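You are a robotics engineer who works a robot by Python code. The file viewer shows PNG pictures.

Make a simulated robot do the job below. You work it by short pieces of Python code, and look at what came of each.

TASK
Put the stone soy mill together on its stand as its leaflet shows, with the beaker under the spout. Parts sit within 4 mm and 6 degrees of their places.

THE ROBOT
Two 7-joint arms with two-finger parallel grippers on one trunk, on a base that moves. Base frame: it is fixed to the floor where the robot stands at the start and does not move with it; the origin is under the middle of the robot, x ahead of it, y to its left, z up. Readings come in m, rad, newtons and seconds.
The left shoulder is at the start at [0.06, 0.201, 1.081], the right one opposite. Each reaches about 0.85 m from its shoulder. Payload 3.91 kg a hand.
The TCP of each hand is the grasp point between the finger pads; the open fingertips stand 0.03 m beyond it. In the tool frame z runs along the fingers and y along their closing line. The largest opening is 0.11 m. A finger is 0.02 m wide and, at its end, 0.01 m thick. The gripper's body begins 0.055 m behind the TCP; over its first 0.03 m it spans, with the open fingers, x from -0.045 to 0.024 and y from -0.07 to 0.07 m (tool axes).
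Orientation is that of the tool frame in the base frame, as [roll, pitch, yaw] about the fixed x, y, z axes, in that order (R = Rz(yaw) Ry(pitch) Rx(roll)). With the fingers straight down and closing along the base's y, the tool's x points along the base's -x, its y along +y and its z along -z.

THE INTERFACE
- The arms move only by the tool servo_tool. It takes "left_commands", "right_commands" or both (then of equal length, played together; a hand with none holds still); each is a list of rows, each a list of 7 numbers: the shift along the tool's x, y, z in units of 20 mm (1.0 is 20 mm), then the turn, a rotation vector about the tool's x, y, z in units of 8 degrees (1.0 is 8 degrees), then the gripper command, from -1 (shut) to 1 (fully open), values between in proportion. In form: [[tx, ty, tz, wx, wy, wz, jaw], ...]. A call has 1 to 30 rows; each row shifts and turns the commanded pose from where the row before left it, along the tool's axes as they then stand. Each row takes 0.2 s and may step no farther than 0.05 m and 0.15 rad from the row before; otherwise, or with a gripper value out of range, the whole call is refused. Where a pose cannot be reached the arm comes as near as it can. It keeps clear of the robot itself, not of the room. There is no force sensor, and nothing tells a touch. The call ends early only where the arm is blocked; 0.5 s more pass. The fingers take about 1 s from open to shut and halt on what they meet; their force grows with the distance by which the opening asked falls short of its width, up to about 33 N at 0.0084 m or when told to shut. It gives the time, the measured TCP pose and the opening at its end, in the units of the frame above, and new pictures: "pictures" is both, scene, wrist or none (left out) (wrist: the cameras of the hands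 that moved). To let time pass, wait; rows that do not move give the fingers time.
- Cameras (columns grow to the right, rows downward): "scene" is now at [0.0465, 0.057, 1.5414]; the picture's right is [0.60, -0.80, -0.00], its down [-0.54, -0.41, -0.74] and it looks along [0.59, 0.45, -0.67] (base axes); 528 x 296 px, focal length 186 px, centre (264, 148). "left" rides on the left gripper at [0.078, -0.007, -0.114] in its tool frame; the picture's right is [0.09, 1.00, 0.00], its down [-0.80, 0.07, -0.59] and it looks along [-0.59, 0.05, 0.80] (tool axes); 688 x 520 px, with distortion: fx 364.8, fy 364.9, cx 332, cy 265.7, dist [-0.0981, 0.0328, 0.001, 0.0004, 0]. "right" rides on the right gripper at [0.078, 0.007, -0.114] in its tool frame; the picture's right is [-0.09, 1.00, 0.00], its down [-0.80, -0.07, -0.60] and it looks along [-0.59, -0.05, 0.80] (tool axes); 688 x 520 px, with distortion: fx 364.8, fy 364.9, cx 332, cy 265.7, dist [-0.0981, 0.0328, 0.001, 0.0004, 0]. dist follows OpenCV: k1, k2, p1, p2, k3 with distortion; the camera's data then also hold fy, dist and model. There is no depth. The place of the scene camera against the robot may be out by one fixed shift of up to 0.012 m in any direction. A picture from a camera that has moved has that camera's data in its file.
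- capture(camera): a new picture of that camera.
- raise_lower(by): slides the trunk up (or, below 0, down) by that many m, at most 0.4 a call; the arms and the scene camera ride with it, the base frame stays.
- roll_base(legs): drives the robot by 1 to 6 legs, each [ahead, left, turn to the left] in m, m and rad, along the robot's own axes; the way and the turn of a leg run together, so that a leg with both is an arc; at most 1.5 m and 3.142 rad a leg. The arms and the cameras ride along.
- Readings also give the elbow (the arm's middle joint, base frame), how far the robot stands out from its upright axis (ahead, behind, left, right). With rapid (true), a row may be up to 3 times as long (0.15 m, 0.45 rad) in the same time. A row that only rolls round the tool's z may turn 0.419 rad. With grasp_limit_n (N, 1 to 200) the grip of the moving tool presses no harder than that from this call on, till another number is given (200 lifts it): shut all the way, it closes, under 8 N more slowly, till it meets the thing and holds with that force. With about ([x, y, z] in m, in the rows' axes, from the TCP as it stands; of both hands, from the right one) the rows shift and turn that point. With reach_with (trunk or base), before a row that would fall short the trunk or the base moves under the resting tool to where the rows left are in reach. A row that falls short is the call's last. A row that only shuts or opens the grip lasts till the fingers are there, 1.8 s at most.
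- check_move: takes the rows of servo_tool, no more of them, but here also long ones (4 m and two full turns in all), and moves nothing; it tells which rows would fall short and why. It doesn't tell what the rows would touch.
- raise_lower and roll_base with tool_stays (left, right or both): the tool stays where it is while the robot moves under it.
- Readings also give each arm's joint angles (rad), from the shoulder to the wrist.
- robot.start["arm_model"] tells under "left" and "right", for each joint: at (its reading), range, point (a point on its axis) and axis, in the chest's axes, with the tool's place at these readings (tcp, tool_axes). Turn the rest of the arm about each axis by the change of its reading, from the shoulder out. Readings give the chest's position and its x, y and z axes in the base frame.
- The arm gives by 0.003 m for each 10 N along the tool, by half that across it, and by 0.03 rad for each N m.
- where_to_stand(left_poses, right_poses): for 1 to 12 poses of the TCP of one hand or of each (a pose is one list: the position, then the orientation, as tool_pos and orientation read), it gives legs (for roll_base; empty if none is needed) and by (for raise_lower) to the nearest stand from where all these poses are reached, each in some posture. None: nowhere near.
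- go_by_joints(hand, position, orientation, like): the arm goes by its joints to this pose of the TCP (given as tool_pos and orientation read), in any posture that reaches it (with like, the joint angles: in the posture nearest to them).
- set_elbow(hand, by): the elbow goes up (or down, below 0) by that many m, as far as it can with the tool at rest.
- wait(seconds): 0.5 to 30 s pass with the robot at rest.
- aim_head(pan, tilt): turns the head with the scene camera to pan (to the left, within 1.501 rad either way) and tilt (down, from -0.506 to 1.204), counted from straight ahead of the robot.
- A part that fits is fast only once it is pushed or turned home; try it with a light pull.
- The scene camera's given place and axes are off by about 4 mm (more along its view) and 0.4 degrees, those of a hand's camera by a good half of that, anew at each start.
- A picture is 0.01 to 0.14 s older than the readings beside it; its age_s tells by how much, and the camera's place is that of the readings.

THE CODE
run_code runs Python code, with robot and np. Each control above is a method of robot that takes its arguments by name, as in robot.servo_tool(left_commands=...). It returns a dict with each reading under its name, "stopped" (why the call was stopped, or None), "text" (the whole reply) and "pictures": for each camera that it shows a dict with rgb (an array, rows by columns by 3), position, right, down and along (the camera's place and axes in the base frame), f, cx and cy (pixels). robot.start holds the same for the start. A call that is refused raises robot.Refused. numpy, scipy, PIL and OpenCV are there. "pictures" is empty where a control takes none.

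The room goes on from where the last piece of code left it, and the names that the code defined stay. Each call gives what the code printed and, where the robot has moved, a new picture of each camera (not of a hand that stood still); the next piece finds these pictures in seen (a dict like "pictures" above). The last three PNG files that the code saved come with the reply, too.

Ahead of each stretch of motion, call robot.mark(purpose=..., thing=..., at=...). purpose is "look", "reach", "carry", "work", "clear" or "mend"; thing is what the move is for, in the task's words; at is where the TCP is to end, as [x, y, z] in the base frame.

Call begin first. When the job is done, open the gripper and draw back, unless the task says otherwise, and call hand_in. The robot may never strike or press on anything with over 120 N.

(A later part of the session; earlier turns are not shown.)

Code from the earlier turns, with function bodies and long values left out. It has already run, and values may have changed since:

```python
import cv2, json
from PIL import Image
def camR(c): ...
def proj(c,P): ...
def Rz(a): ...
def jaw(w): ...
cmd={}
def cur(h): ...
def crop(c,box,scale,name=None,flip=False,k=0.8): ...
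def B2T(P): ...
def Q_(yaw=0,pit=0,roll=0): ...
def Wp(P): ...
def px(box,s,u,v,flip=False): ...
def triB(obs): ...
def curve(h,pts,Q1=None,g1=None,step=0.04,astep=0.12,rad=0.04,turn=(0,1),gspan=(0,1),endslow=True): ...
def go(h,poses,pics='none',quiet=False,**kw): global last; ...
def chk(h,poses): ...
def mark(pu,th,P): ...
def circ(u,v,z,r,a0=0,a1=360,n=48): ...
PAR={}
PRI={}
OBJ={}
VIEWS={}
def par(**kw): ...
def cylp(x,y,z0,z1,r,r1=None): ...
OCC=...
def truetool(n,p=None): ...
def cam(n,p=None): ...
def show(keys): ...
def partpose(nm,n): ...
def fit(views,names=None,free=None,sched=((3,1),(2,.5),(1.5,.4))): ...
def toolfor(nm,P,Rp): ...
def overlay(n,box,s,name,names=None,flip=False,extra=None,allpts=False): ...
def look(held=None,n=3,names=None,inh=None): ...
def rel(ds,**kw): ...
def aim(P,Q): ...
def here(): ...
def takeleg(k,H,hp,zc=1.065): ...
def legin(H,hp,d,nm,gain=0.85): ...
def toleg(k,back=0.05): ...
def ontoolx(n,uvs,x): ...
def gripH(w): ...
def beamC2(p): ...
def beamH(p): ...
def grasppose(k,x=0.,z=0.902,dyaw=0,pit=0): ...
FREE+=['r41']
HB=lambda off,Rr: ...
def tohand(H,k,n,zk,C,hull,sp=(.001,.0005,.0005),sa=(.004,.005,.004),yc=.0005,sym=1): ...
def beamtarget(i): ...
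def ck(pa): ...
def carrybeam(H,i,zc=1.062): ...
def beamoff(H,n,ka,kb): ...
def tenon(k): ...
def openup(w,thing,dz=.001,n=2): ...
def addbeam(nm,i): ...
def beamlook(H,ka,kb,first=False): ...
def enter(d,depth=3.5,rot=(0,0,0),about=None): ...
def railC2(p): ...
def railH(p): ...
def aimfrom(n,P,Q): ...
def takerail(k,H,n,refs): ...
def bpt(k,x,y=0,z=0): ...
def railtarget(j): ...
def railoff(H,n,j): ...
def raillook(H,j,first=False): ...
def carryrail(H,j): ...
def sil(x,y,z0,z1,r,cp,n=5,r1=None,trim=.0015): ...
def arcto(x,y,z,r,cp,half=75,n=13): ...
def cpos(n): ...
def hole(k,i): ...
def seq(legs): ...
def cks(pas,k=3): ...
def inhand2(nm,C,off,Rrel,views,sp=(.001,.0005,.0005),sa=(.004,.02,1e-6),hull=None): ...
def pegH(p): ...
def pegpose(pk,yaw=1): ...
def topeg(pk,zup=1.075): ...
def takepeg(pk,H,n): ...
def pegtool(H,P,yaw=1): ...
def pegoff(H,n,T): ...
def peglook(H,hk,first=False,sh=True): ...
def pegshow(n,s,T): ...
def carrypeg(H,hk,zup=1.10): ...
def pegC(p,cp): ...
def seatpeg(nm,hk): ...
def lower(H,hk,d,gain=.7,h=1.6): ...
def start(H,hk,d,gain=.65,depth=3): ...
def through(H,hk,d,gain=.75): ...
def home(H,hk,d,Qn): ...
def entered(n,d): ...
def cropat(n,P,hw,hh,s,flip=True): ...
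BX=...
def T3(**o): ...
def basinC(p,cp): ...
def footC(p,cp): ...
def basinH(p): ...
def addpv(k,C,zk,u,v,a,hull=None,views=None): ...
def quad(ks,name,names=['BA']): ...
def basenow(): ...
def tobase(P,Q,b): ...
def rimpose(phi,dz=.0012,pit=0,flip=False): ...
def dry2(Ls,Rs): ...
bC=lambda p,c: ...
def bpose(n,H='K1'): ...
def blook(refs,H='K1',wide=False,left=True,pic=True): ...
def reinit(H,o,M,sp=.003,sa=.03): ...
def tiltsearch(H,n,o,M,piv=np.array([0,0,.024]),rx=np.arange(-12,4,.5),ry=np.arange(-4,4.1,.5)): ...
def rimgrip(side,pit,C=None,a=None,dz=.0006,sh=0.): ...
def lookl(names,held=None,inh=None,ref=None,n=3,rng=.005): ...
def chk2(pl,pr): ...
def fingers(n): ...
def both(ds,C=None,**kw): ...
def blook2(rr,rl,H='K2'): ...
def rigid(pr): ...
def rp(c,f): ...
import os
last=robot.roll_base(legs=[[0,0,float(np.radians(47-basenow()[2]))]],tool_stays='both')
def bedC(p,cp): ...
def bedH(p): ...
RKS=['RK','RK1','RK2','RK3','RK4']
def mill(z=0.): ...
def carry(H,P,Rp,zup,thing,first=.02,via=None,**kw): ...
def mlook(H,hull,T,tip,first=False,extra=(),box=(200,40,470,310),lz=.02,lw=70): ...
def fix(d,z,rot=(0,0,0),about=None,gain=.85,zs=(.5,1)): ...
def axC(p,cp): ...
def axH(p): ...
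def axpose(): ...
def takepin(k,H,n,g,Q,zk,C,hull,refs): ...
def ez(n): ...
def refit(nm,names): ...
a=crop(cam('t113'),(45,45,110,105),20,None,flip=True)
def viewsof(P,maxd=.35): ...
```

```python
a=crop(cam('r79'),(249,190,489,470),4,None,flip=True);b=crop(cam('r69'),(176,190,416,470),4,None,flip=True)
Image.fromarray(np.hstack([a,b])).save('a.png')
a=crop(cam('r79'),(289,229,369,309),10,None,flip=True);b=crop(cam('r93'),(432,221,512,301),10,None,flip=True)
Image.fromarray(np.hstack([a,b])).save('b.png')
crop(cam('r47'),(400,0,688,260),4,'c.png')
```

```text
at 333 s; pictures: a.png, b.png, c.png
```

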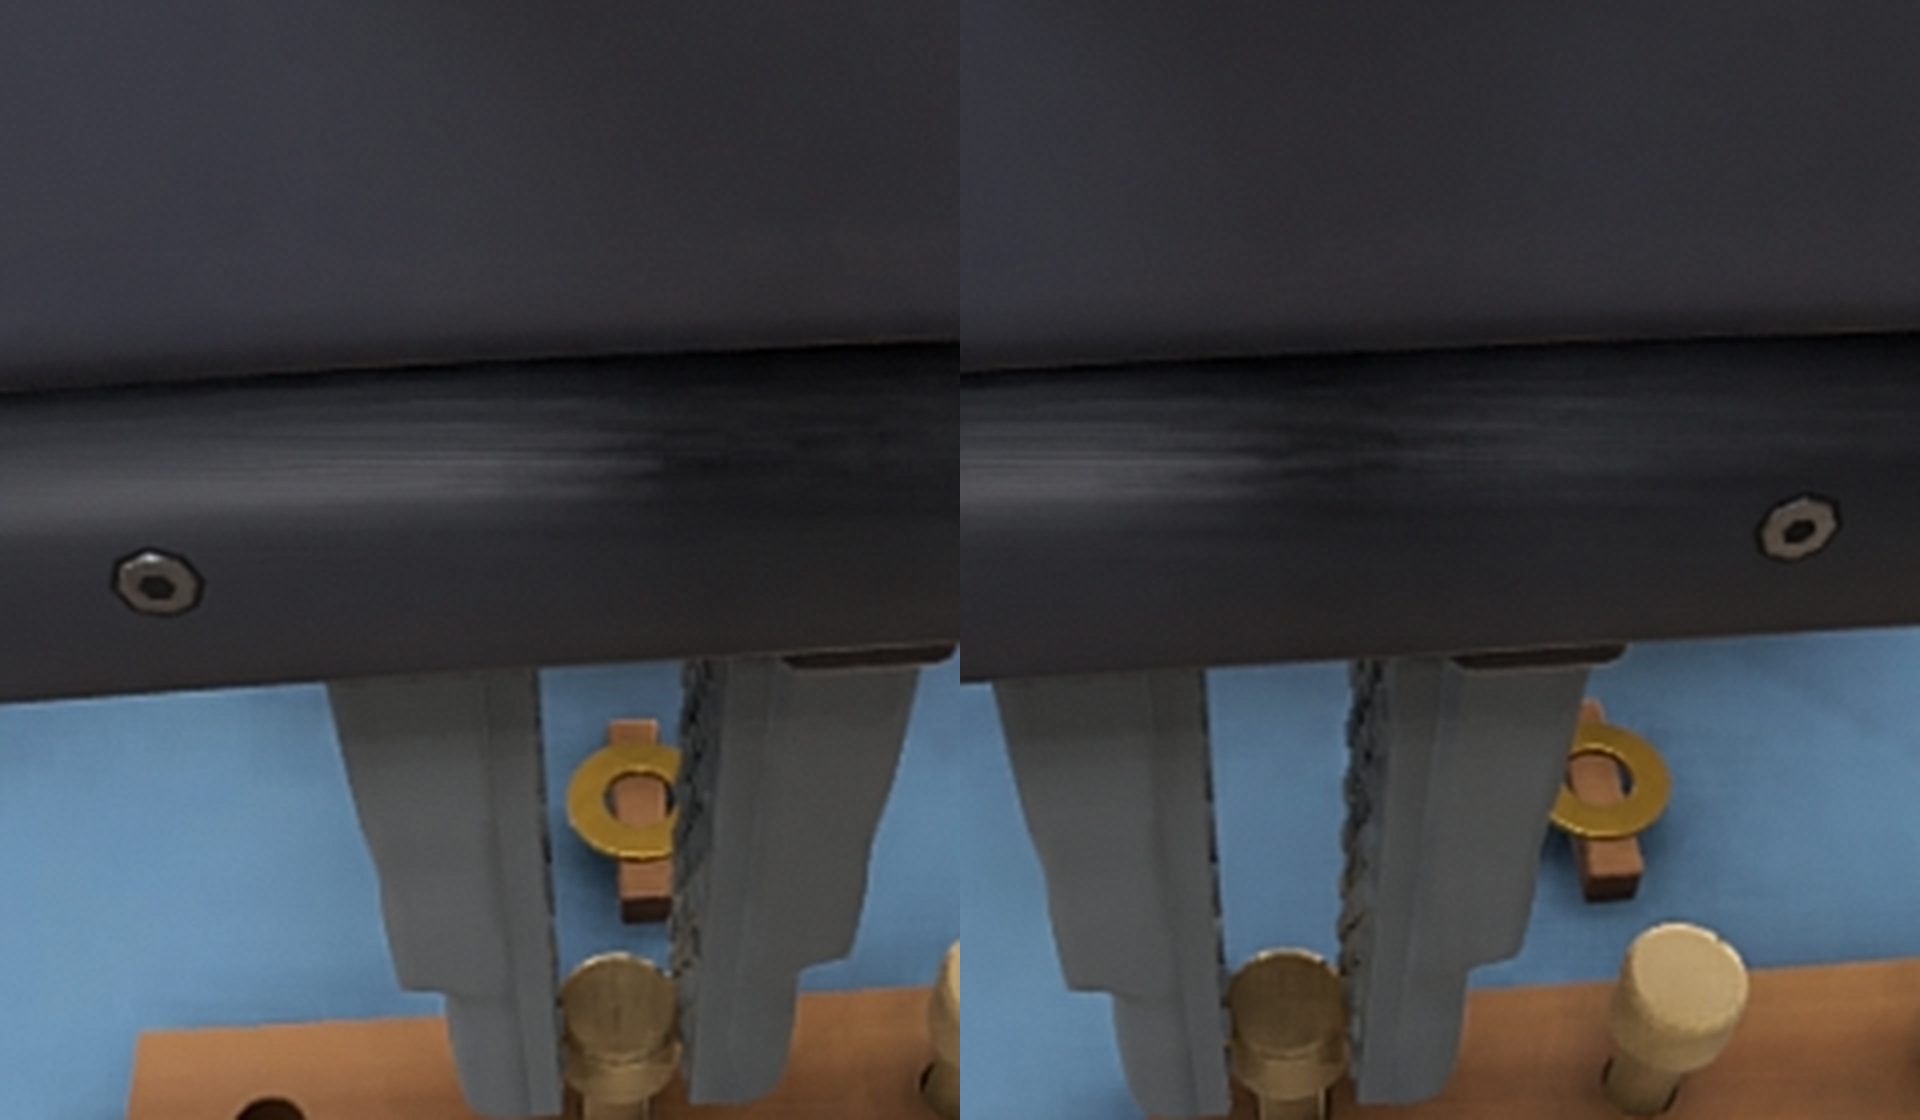

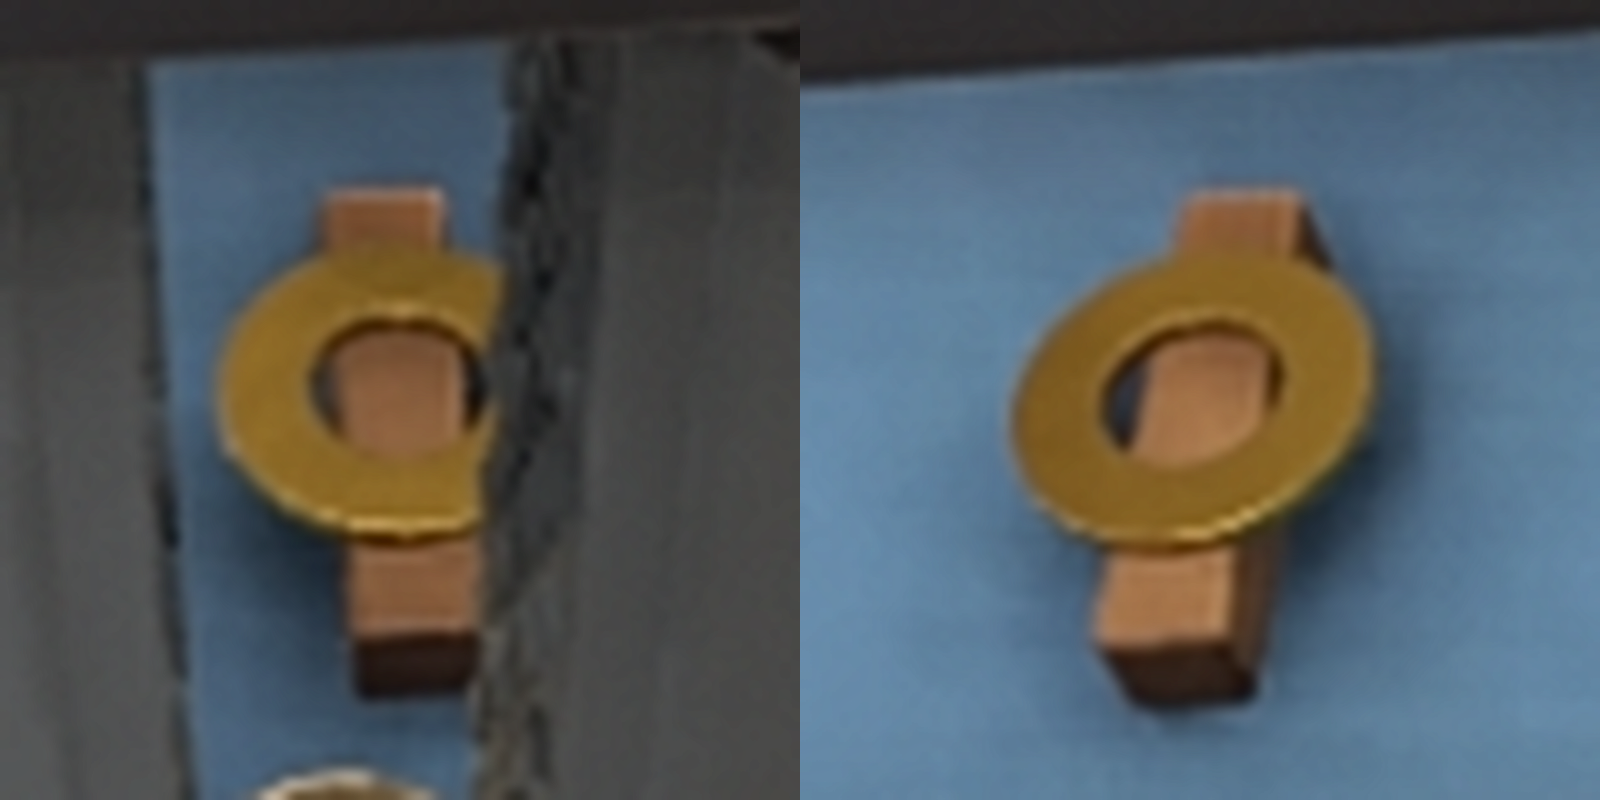

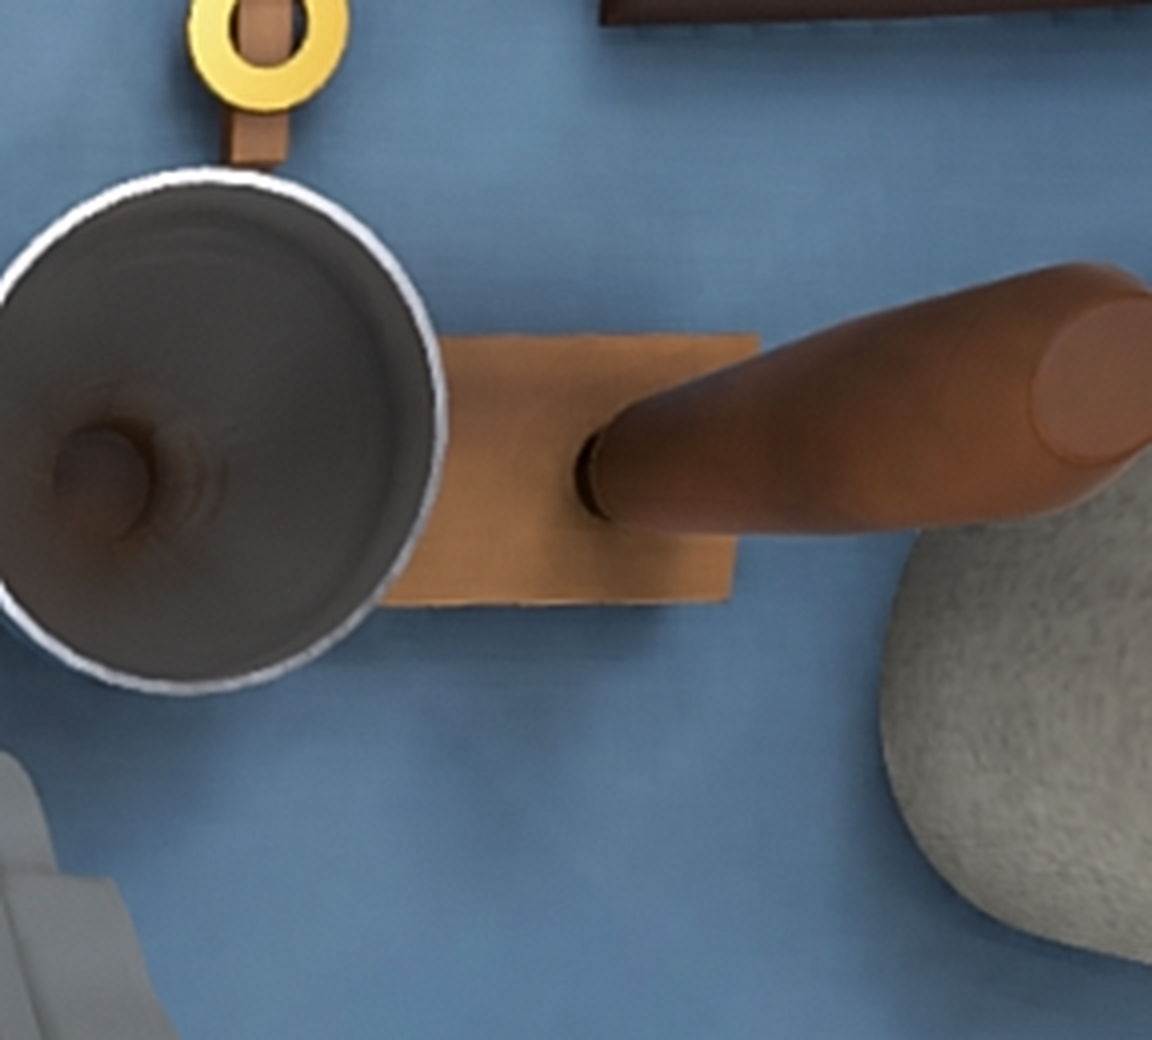

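```python
ims=[]
for n in ['r47','r3','r0','t104','t113']:
    c=cam(n);uv=proj(c,Wp(np.array([[.579,-.005,.92]])))[0].round().astype(int);d=np.linalg.norm(Wp(np.array([.579,-.005,.92]))-c['position'])
    print(n,uv,d,B2T(c['position']).round(3))
    w=int(0.055/d*365);x0=int(np.clip(uv[0]-w,0,688-2*w));y0=int(np.clip(uv[1]-w,0,520-2*w))
    ims.append(cv2.resize(crop(c,(x0,y0,x0+2*w,y0+2*w),600/(2*w),None,flip=True),(600,600)))
ims.append(np.zeros_like(ims[0]))
Image.fromarray(np.vstack([np.hstack(ims[:3]),np.hstack(ims[3:])])).save('a.png')
```

```text
r47 [603 111] 0.218756061264534 [ 0.598 -0.128  1.1  ]
r3 [385 116] 0.3195850046496935 [ 0.499 -0.04   1.227]
r0 [490 240] 0.5245174631003938 [ 0.27  -0.129  1.325]
t104 [243  82] 0.6677400273613799 [0.572 0.609 1.182]
t113 [81 73] 0.8378563210671965 [0.349 0.765 1.159]
at 333 s; pictures: a.png
```

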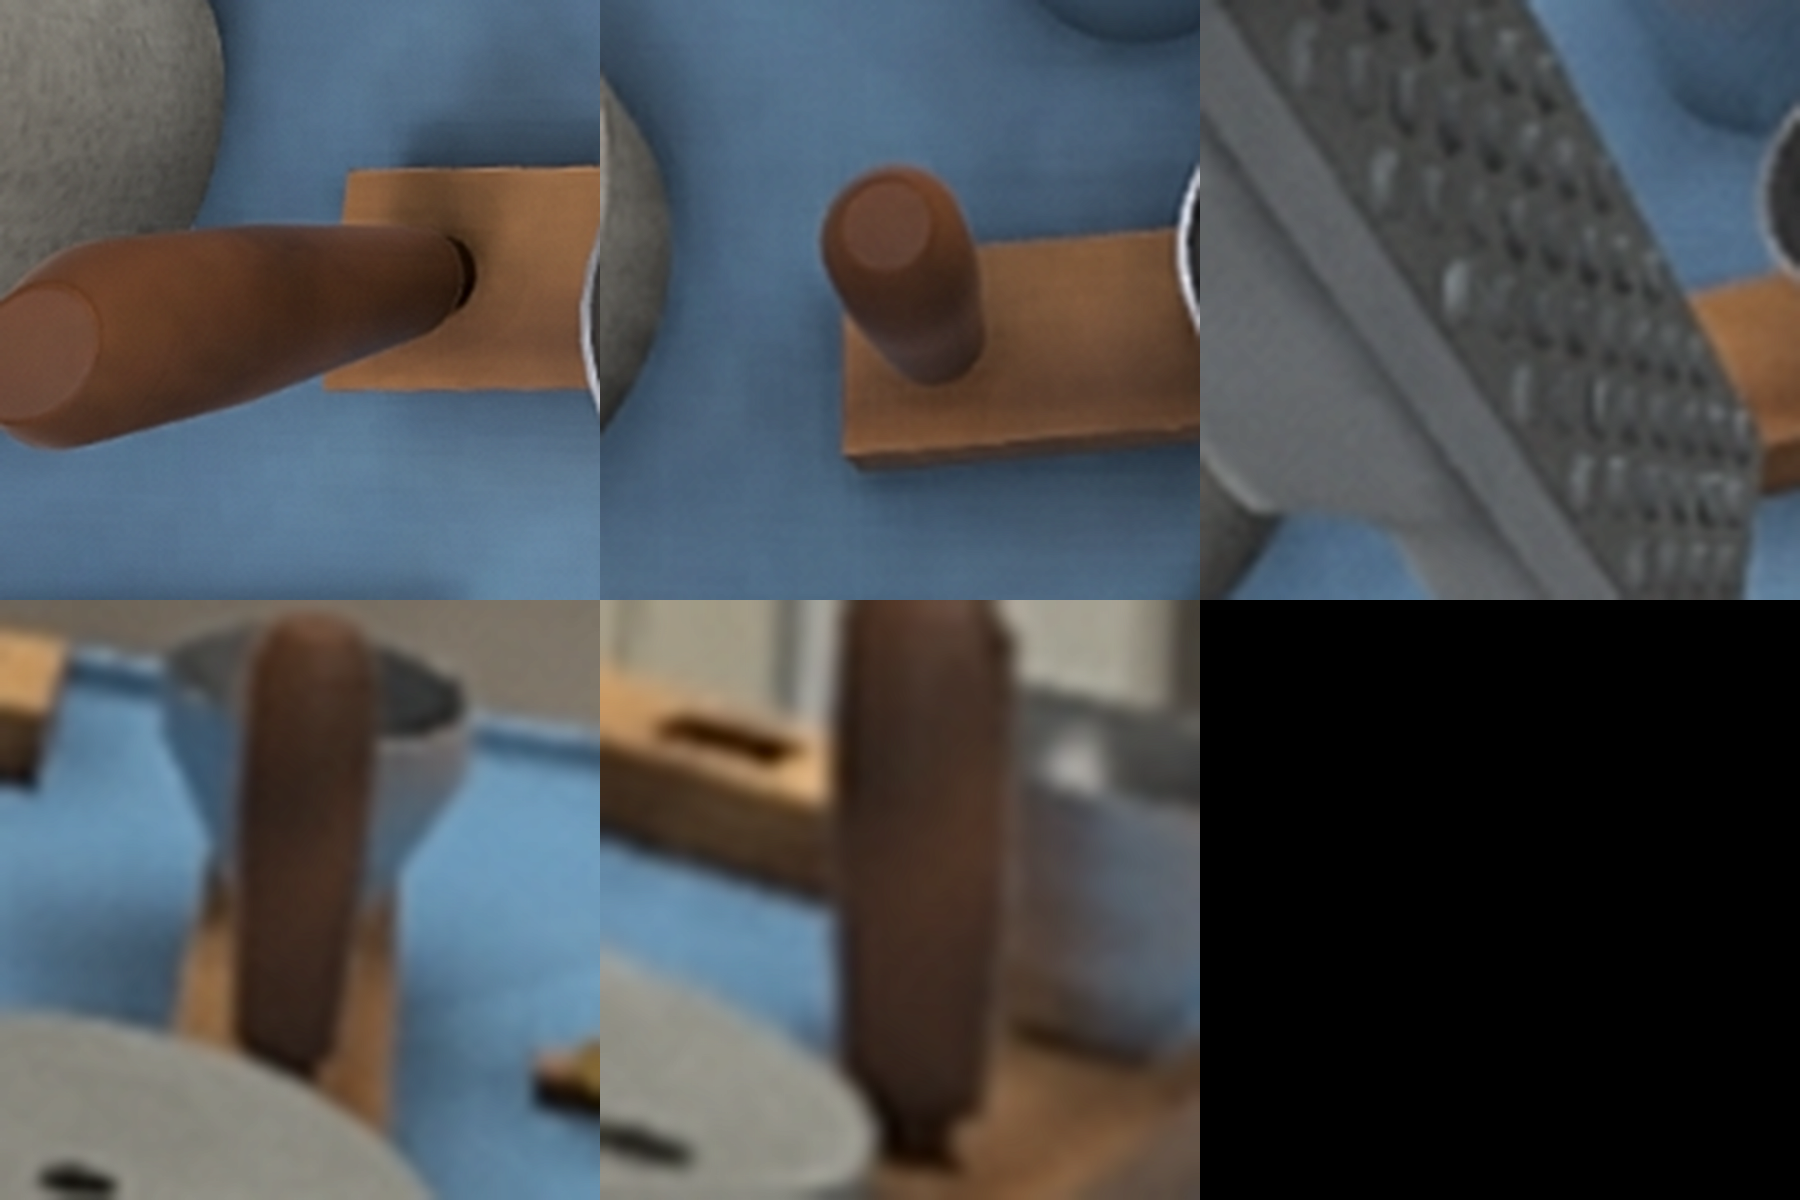

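```python
o=[(cam('r47'),px((400,0,688,260),4,1103,378)),(cam('r3'),px((323,54,447,178),600/124,286,228,True))]
print(triB(o))
ims=[]
for n,b in [('t104',(203,40,283,140)),('t113',(41,30,121,130))]:
    ex=[circ(.579,-.005,z,.011,n=13) for z in (.885,.958,.975)]
    ims.append(overlay(n,b,10,None,names=['HO'],flip=True,extra=ex))
Image.fromarray(np.hstack(ims)).save('a.png')
```

```text
(array([ 0.5781, -0.0081,  0.9622]), [array([0.1, 0.2]), array([-0.1, -0.1])])
at 333 s; pictures: a.png
```

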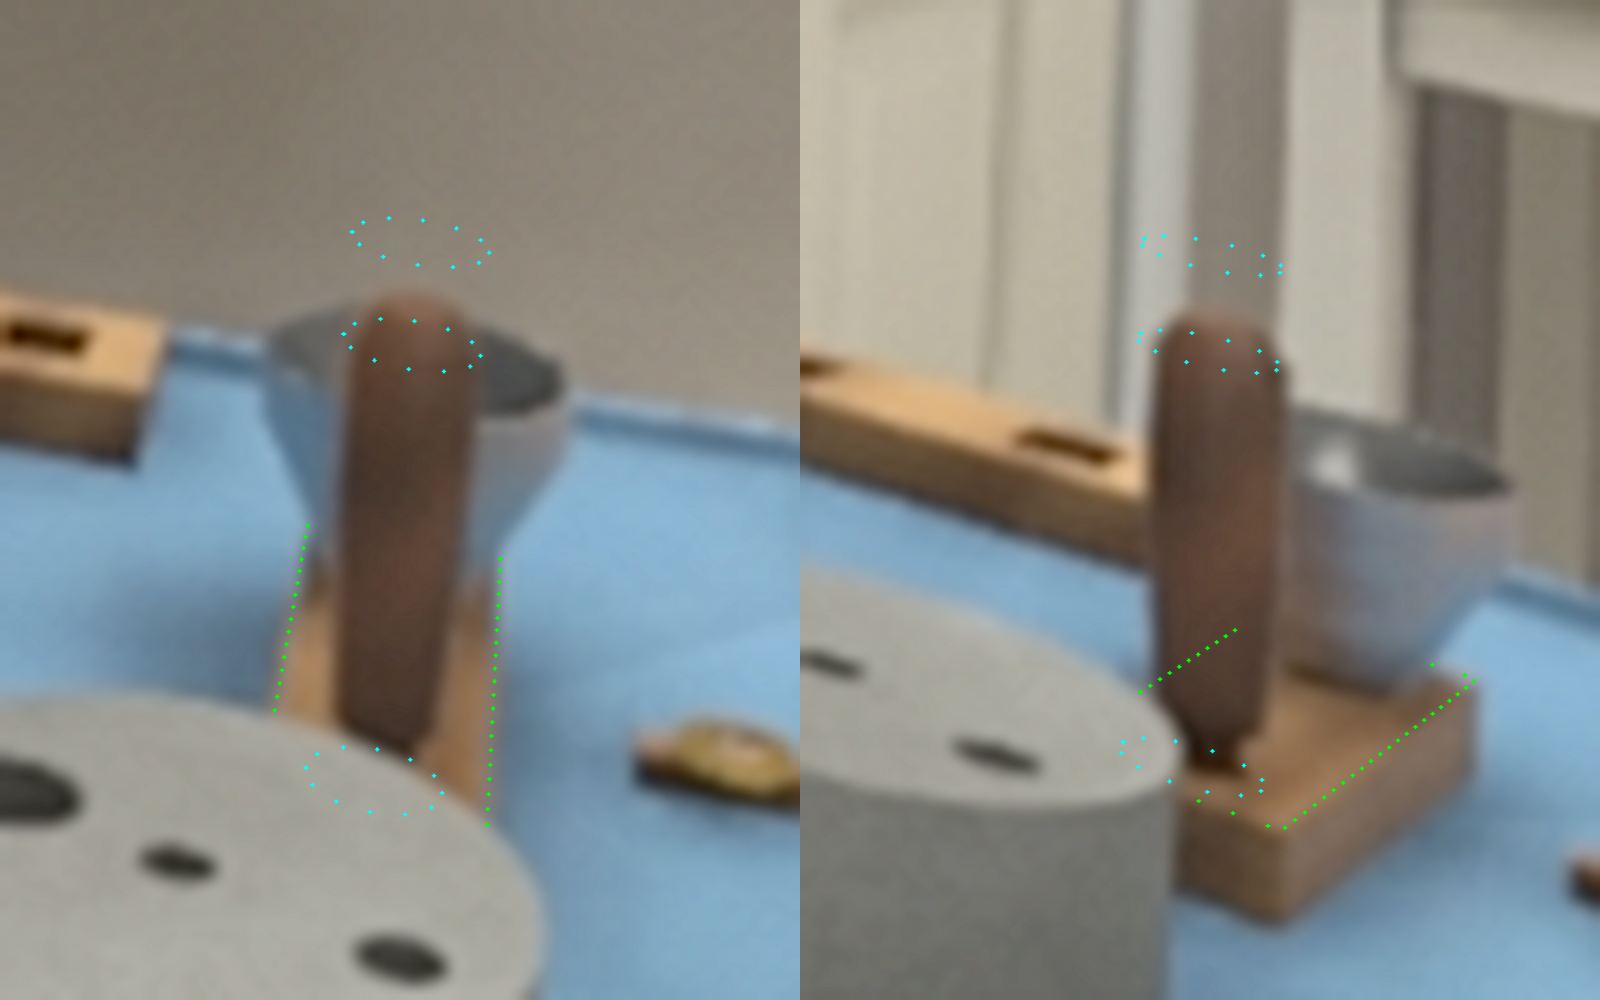

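```python
OCC[1]=(cylp(.5783,-.010,.885,.962,.0125),[0,1e9])
QW=Q_(0,5);tipW=np.array([PAR['WAu'],PAR['WAv'],PAR['waz']-.004])
def tcp_for_tip(tip,Q): return np.array(tip)-B2T(Q@[0,.0005,.03])
gW=tcp_for_tip(tipW,QW);t,R=aim(gW+[0,0,.018],QW);p0=here();keep=cmd['right']
pa=curve('right',[p0+[0,0,.035]],None,step=.018,endslow=False);cmd['right']=pa[-1][:2]
pb=curve('right',[[p0[0]-.01,p0[1]-.01,1.175],[.58,.28,1.15],[t[0]-.003,t[1],1.04],t],R,jaw(.036),rad=[.03,.12,.07],step=.04);cmd['right']=keep
print(gW,t,len(pa+pb));print(np.array([B2T(x[0]) for x in pa+pb]).round(3))
if chk('right',pa+pb):
    mark('reach','brass washer',gW);go('right',pa+pb);print(last['right_joint angles'])
    n=look(names=['PR','WA','HO']+[k for k in RKS if k not in('PR',)]);overlay(n,(130,60,530,330),3,'a.png',flip=True)
```

```text
[ 0.5158 -0.0586  0.9023] [ 0.5155 -0.0562  0.9204] 22
[[ 0.661  0.513  1.125]
 [ 0.661  0.513  1.143]
 [ 0.655  0.506  1.159]
 [ 0.642  0.475  1.172]
 [ 0.63   0.439  1.168]
 [ 0.619  0.403  1.164]
 [ 0.608  0.367  1.159]
 [ 0.597  0.33   1.154]
 [ 0.587  0.294  1.147]
 [ 0.578  0.258  1.139]
 [ 0.569  0.222  1.13 ]
 [ 0.561  0.187  1.119]
 [ 0.554  0.151  1.108]
 [ 0.547  0.115  1.096]
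 [ 0.54   0.08   1.084]
 [ 0.533  0.044  1.073]
 [ 0.526  0.009  1.061]
 [ 0.519 -0.024  1.044]
 [ 0.515 -0.048  1.014]
 [ 0.514 -0.056  0.978]
 [ 0.515 -0.056  0.939]
 [ 0.516 -0.056  0.92 ]]
right t 338.8 at [ 0.5153 -0.0581  0.9211] err mm [-0.2 -1.9  0.7] rot [0.1  0.11 0.27] open 0.0355
[-0.59, -0.503, -1.974, 2.114, -0.897, 0.538, 0.002]
fit (104, np.float64(0.20756997246692976)) {'HO': 15, 'PR': 51, 'WA': 38}
r129 true [ 0.5157 -0.0576  0.9217] -cmd mm [ 0.16 -1.42  1.35] rot [-0.04  0.08  0.14] noise [-0.2 -0.5 -0.9 -0.2  0.1 -0.9]
at 339 s; pictures: scene, right, a.png
```

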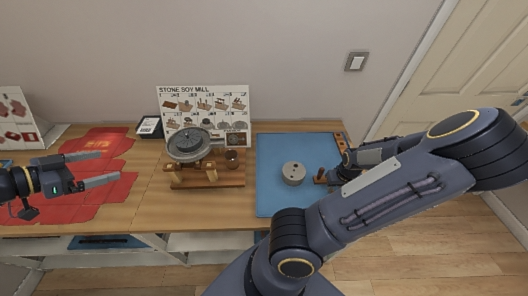

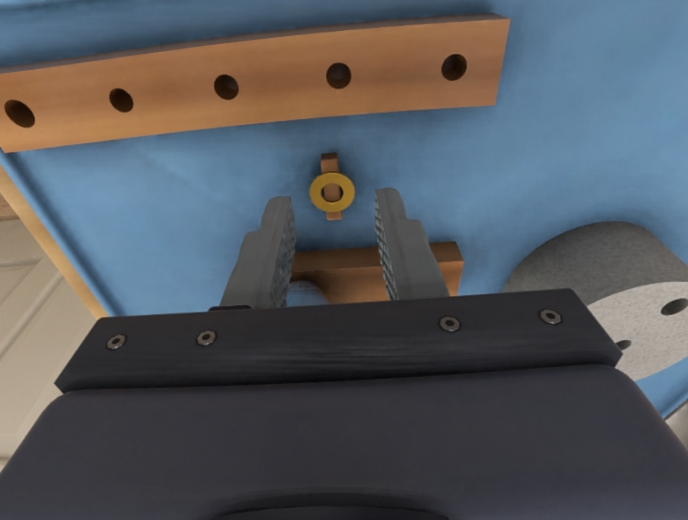

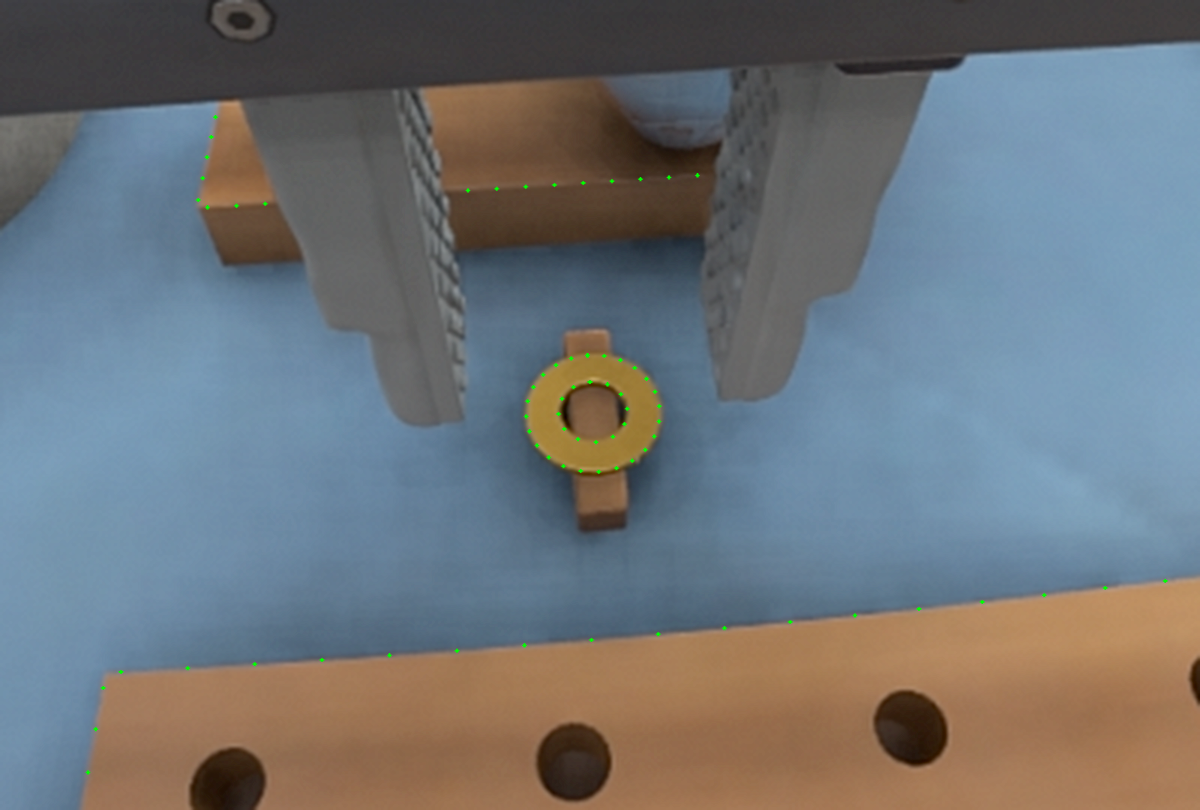

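```python
FREE.append(n)
def waC(p,cp):
    a0=np.degrees(np.arctan2(cp[1],cp[0]))
    return [circ(0,0,0,p['waR'],a0+80,a0+280,17),circ(0,0,0,p['war'],a0-100,a0+100,9),circ(0,0,-p['wat'],p['waR'],a0-70,a0+70,11),circ(0,0,-p['wat'],p['war'],a0+130,a0+230,5)]
def waH(p): return [cylp(0,0,-p['wat'],0,p['waR']*.2)]
par(wat=(.0018,.0005));tW=OBJ['WA']['t']
addpv('WA',waC,'waz',PAR['WAu'],PAR['WAv'],0,None,tW);PRI['WAa']=(0,1e-6)
vs=['r129','r79','r69','r93','r86','r47','r119']
fit(vs,['WA'],lambda k:k in('WAu','WAv','waz','waR','war','wat'),((2,1),(1.5,.4),(1.2,.3)));show(['WAu','WAv','waz','waR','war','wat'])
tipW=np.array([PAR['WAu'],PAR['WAv'],PAR['waz']-PAR['wat']-.0025]);gW=tcp_for_tip(tipW,QW)
gc,Qc=aimfrom(n,gW,QW);p0=here();gc=gc+.15*np.r_[(p0-gc)[:2],0];print(gW,gc)
go('right',curve('right',[gc+[0,0,.6*(p0-gc)[2]],gc],Qc,jaw(.03),step=0.01,rad=.006))
n=look(names=['PR','WA','HO']);t,R=truetool(n);print('tip-washer top mm',(B2T(t+R@[0,.0005,.03])-[PAR['WAu'],PAR['WAv'],PAR['waz']])*1000)
overlay(n,(230,130,430,280),6,'a.png',flip=True)
```

```text
fit (200, np.float64(0.1668484949575304)) {'WA': 200}
WAu=518.44±0.07  WAv=-58.15±0.04  waz=876.79±0.13  waR=10.77±0.06  war=5.53±0.07  wat=0.67±0.21
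[ 0.5158 -0.0587  0.9035] [ 0.5156 -0.0571  0.9022]
right t 339.8 at [ 0.5164 -0.059   0.9034] err mm [ 0.8 -1.9  1.2] rot [0.05 0.15 0.54] open 0.0306
fit (99, np.float64(0.17218112509765748)) {'HO': 9, 'PR': 48, 'WA': 42}
r130 true [ 0.5163 -0.0588  0.9028] -cmd mm [ 0.68 -1.7   0.67] rot [-0.07  0.16  0.36] noise [ 0.1  0.2 -0.1 -0.1  0.6 -0.7]
tip-washer top mm [ 0.4518 -0.1248 -3.8508]
at 340 s; pictures: scene, right, a.png
```

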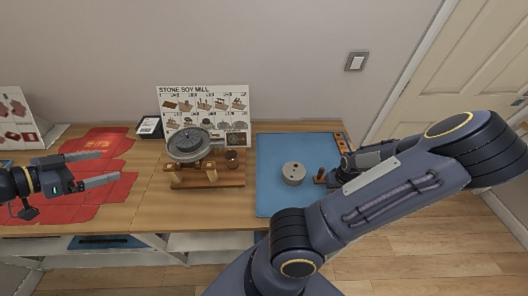

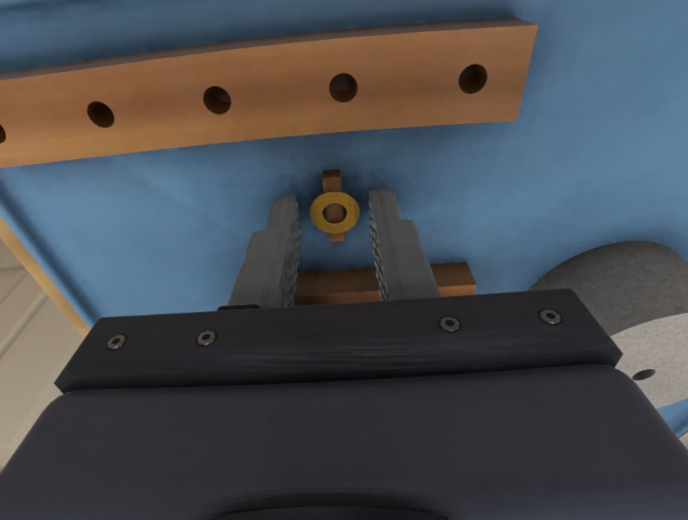

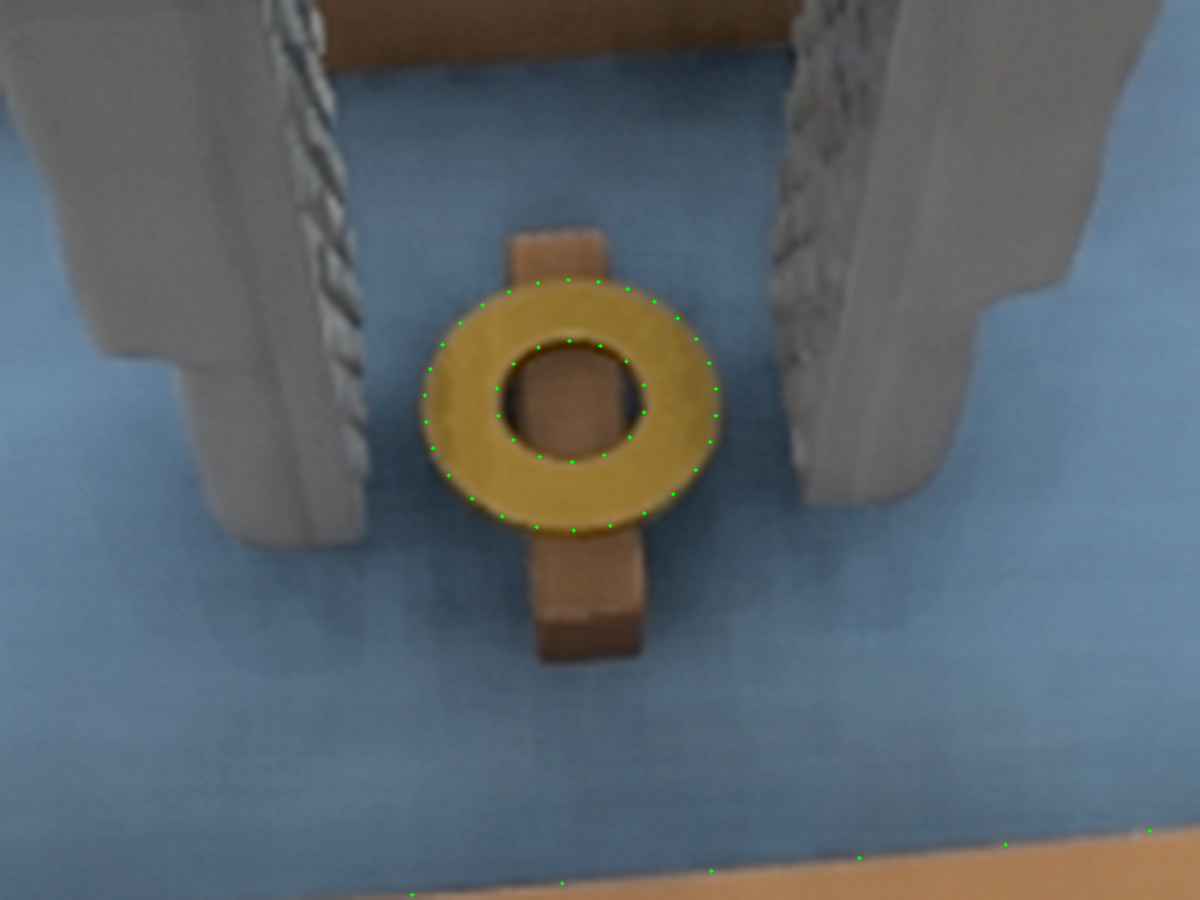

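```python
FREE.append(n);p,R=cur('right');go('right',[(p,R,-1)],grasp_limit_n=14)
OBJ['WA']['t'][1]=last['clock']-0.5
n=look(names=['PR','HO'])
t,R=truetool(n);off=R.T@(Wp([PAR['WAu'],PAR['WAv'],PAR['waz']])-t);print('off',off*1000);off[1]=.0005
z=R.T@[0,0,1.];z[1]=0;z/=np.linalg.norm(z);y=np.array([0,1.,0]);Rr=np.c_[np.cross(y,z),y,z]
inhand2('Wh',waC,off,Rr,[n],sa=(.02,.04,1e-6),hull=None)
fit([n],['Wh'],lambda x:x.startswith('Wh') and x!='Whp2',((2,1),(1.5,.4)));show([x for x in PAR if x.startswith('Wh')])
overlay(n,(230,130,430,280),6,'a.png',flip=True)
```

```text
right t 341.1 at [ 0.5163 -0.0586  0.9036] err mm [ 0.6 -1.6  1.4] rot [-0.13  0.49  0.12] open 0.0214
fit (57, np.float64(0.13307086211938263)) {'HO': 9, 'PR': 48}
r131 true [ 0.5161 -0.0584  0.9033] -cmd mm [ 0.42 -1.37  1.11] rot [-0.21  0.43  0.09] noise [-0.2 -1.4 -0.4 -0.7  0.5 -1.1]
off [-0.2208  0.3675 26.5816]
fit (33, np.float64(0.10339850364759672)) {'Wh': 33}
Whp0=-0.42±0.07  Whr0=-3.53±15.41  Whp1=0.36±0.10  Whr1=-8.89±13.44  Whp2=26.58±0.00  Whr2=0.00±0.00
at 341 s; pictures: scene, right, a.png
```

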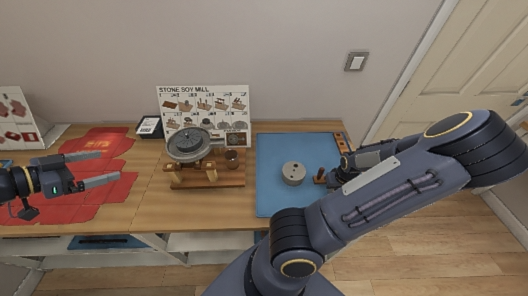

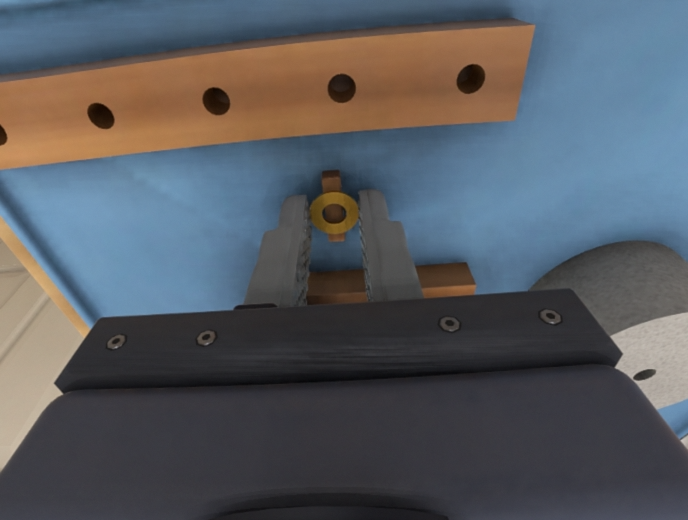

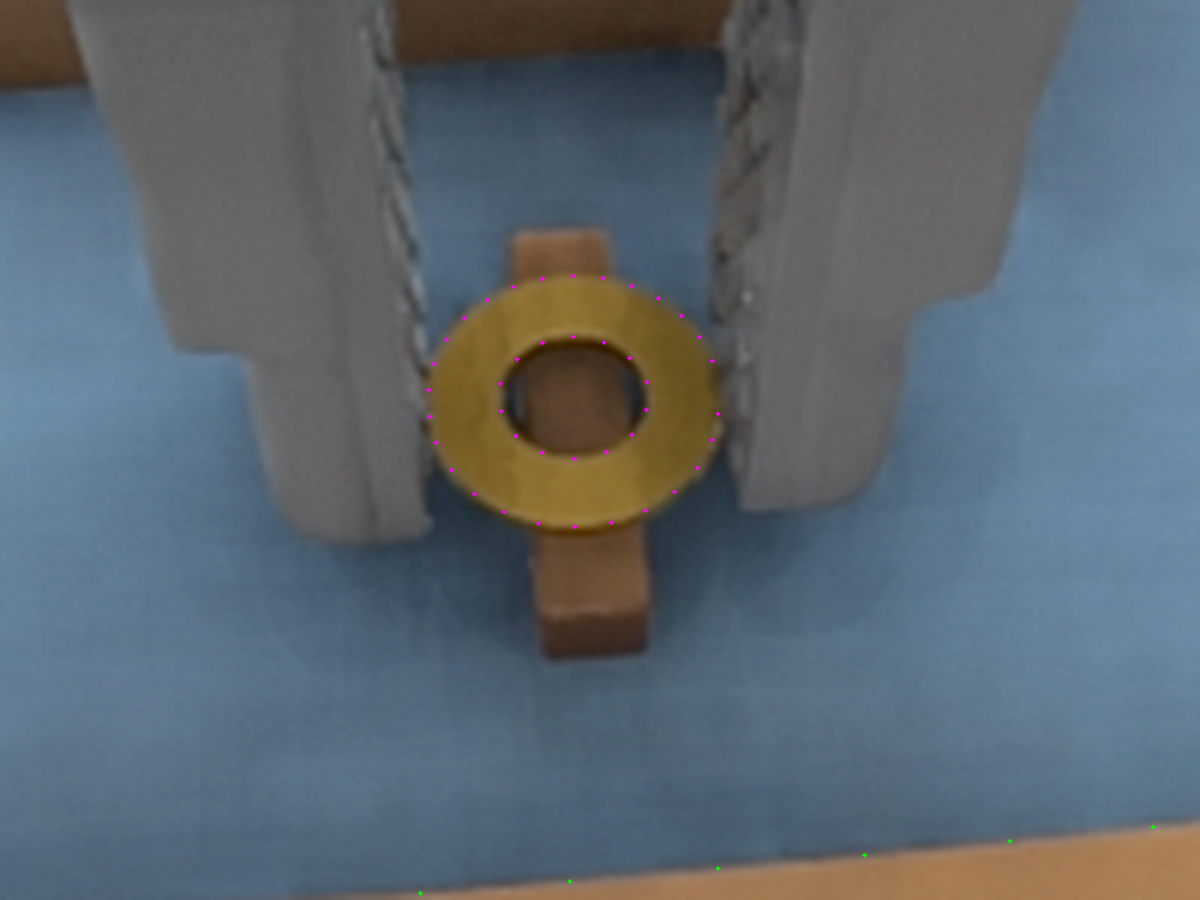

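```python
PAR['Whr0']=0.;PAR['Whr1']=0.
P,M=partpose('Wh',n);yw=np.degrees(np.arctan2(M[1,0],M[0,0]));print(P,yw,M[:,2])
AXT=np.array([PAR['A2u'],PAR['A2v'],PAR['A2z']])
def carry2(H,P,Rp,pts,thing,first=.02,rad=[.08,.1,.02],step=.038,astep=.1,turn=(0,1),zt=None):
    t,R=aim(*toolfor(H,P,Rp));p0=here();keep=cmd['right']
    pa=curve('right',[p0+[0,0,first]],None,step=.01,endslow=False);cmd['right']=pa[-1][:2]
    pa+=curve('right',[[p0[0],p0[1],pts[0]]]+list(pts[1:-1])+[[t[0],t[1],pts[-1]],t],R,rad=rad,step=step,astep=astep,turn=turn);cmd['right']=keep
    print(t,len(pa));return pa,t
pa,t=carry2('Wh',AXT+[0,0,.009],Rz(yw),[1.05,[.585,.27,1.16],1.165],'brass washer')
print(np.array([B2T(x[0]) for x in pa]).round(3))
if chk('right',pa):
    mark('carry','brass washer',t);go('right',pa)
    n,s,d=mlook('Wh',lambda p:[],AXT,[0,0,-.0018],first=True,box=(232,120,432,300),lz=0,lw=40)
    show([x for x in PAR if x.startswith('Wh')])
```

```text
[ 0.5186 -0.0582  0.8768] -0.04450047647180731 [0.     0.0029 1.    ]
[0.6568 0.5137 1.126 ] 24
[[ 0.516 -0.057  0.909]
 [ 0.516 -0.057  0.915]
 [ 0.516 -0.057  0.922]
 [ 0.516 -0.057  0.941]
 [ 0.516 -0.057  0.978]
 [ 0.517 -0.05   1.014]
 [ 0.521 -0.031  1.046]
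 [ 0.527 -0.001  1.067]
 [ 0.535  0.033  1.08 ]
 [ 0.542  0.067  1.092]
 [ 0.549  0.102  1.103]
 [ 0.557  0.136  1.115]
 [ 0.564  0.171  1.127]
 [ 0.572  0.206  1.138]
 [ 0.58   0.241  1.147]
 [ 0.589  0.276  1.154]
 [ 0.598  0.312  1.158]
 [ 0.608  0.348  1.161]
 [ 0.618  0.383  1.162]
 [ 0.629  0.419  1.163]
 [ 0.639  0.455  1.164]
 [ 0.65   0.49   1.165]
 [ 0.657  0.514  1.145]
 [ 0.657  0.514  1.126]]
right t 346.4 at [0.6531 0.5121 1.1265] err mm [-3.7 -1.5  0.5] rot [-0.19  0.11 -0.01] open 0.0214
fit (262, np.float64(0.3004899472529824)) {'D': 7, 'BN': 32, 'BE': 27, 'B3': 142, 'E2': 45, 'A2': 9}
r132 true [0.6537 0.5121 1.1269] -cmd mm [-3.18 -1.56  0.9 ] rot [-0.26 -0.03 -0.  ] noise [ 0.  -0.3  0.8 -1.9 -2.4 -1. ]
fit (473, np.float64(0.23521702745589826)) {'A2': 13, 'B3': 159, 'BF': 43, 'BN': 96, 'D': 10, 'E2': 57, 'Q3': 8, 'RL': 27, 'RR': 11, 'S2': 15, 'S3': 34}
t132 true [0.4575 0.6821 1.1656] -cmd mm [-2.54  2.07  0.61] rot [0.14 0.21 0.3 ] noise [0.2 0.9 0.3 0.8 0.7 0.5]
fit (728, np.float64(0.22554351088296376)) {'A2': 20, 'B3': 283, 'BE': 21, 'BF': 48, 'BN': 123, 'D': 7, 'E2': 98, 'Q3': 8, 'RL': 23, 'RR': 11, 'S2': 15, 'S3': 34, 'Wh': 37}
off [-1.   -1.41  5.6 ] lean [-0.7   0.01] yaw 0.02
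Whp0=-0.56±0.20  Whr0=-3.35±15.62  Whp1=0.32±0.10  Whr1=-10.12±14.10  Whp2=26.61±0.32  Whr2=0.00±0.00
at 346 s; pictures: scene, right, a.png
```

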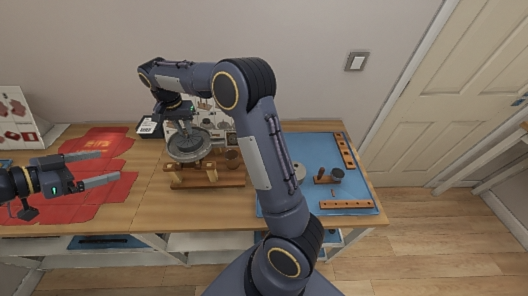

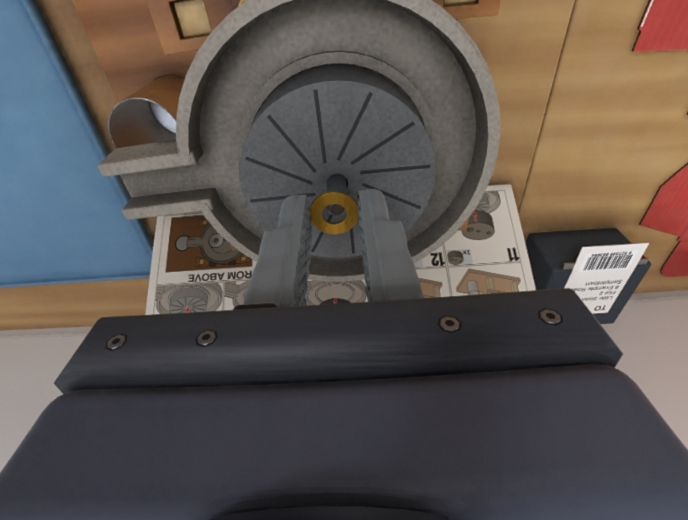

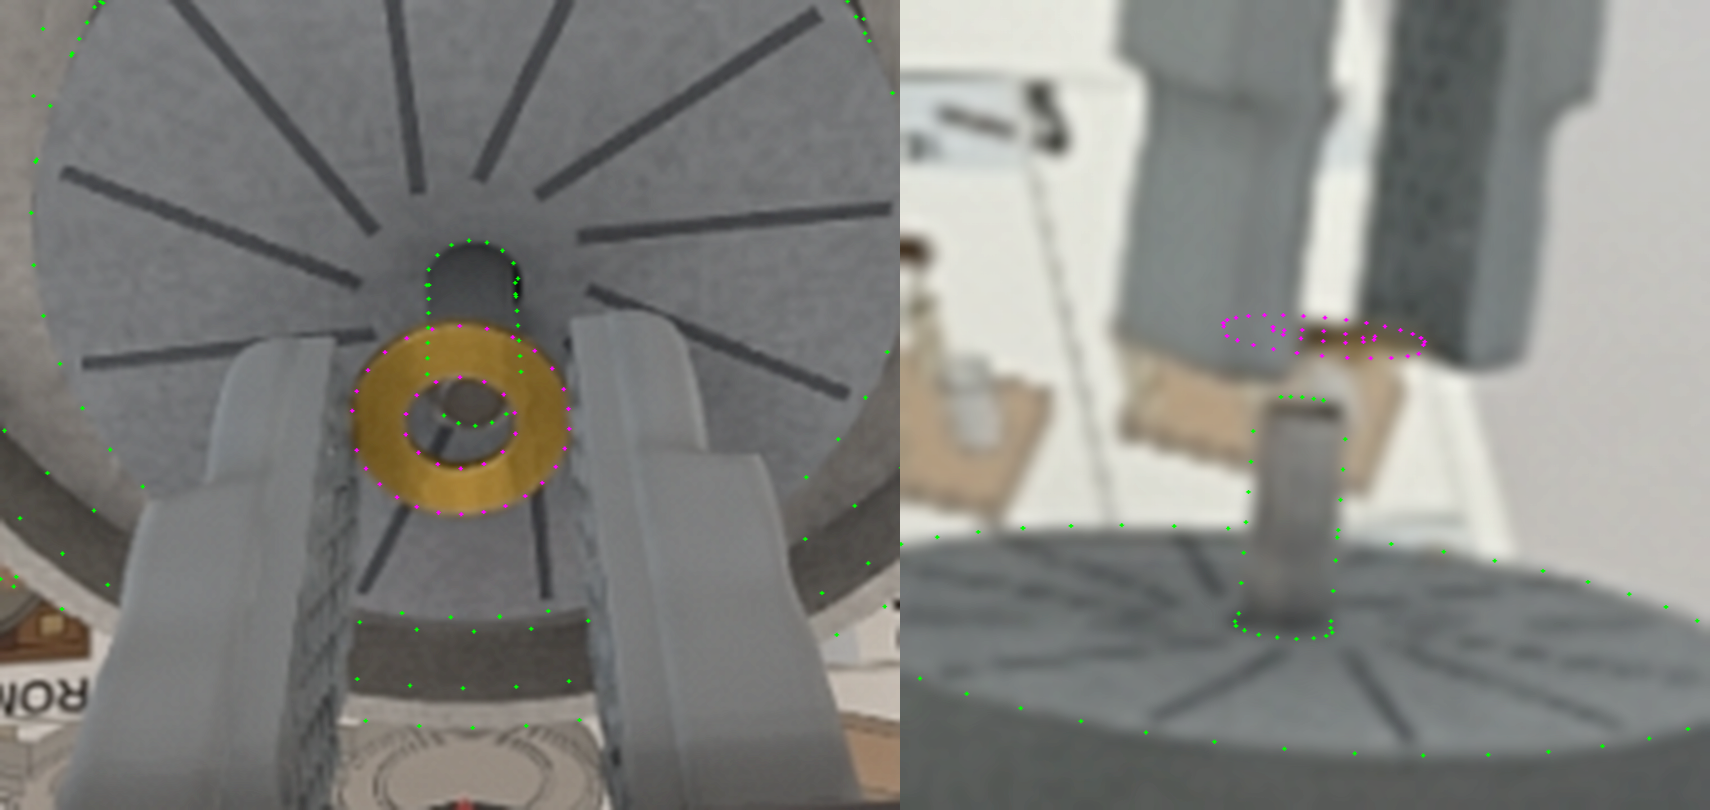

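```python
FREE.append(n)
mark('carry','brass washer',here()+[.001,.0014,-.0275])
fix(d,5.0,gain=.8,zs=(.4,1))
n,s,d=mlook('Wh',lambda p:[],AXT,[0,0,-.0018],box=(262,150,402,276),lz=0,lw=40)
```

```text
right t 347.1 at [0.6557 0.5135 1.1207] err mm [-1.9 -1.3 -0.3] rot [-0.07  0.11 -0.05] open 0.0214
fit (254, np.float64(0.3015135593689235)) {'BN': 31, 'BE': 24, 'B3': 145, 'E2': 41, 'A2': 13}
r133 true [0.6545 0.5141 1.122 ] -cmd mm [-3.15 -0.72  1.01] rot [-0.29 -0.07 -0.03] noise [-0.8  1.4  0.6 -1.6 -2.2  1.1]
fit (469, np.float64(0.23112275214136277)) {'A2': 11, 'B3': 155, 'BF': 45, 'BN': 96, 'D': 10, 'E2': 57, 'Q3': 8, 'RL': 26, 'RR': 11, 'S2': 16, 'S3': 34}
t133 true [0.4577 0.6824 1.1654] -cmd mm [-2.35  2.41  0.36] rot [0.12 0.22 0.29] noise [0.1 1.  0.3 0.9 0.6 0.4]
fit (725, np.float64(0.2337991070101808)) {'A2': 19, 'B3': 284, 'BE': 22, 'BF': 48, 'BN': 122, 'D': 7, 'E2': 94, 'Q3': 8, 'RL': 24, 'RR': 11, 'S2': 15, 'S3': 32, 'Wh': 39}
off [-0.16  0.52  0.71] lean [-0.73  0.04] yaw -0.01
at 347 s; pictures: scene, right, a.png
```

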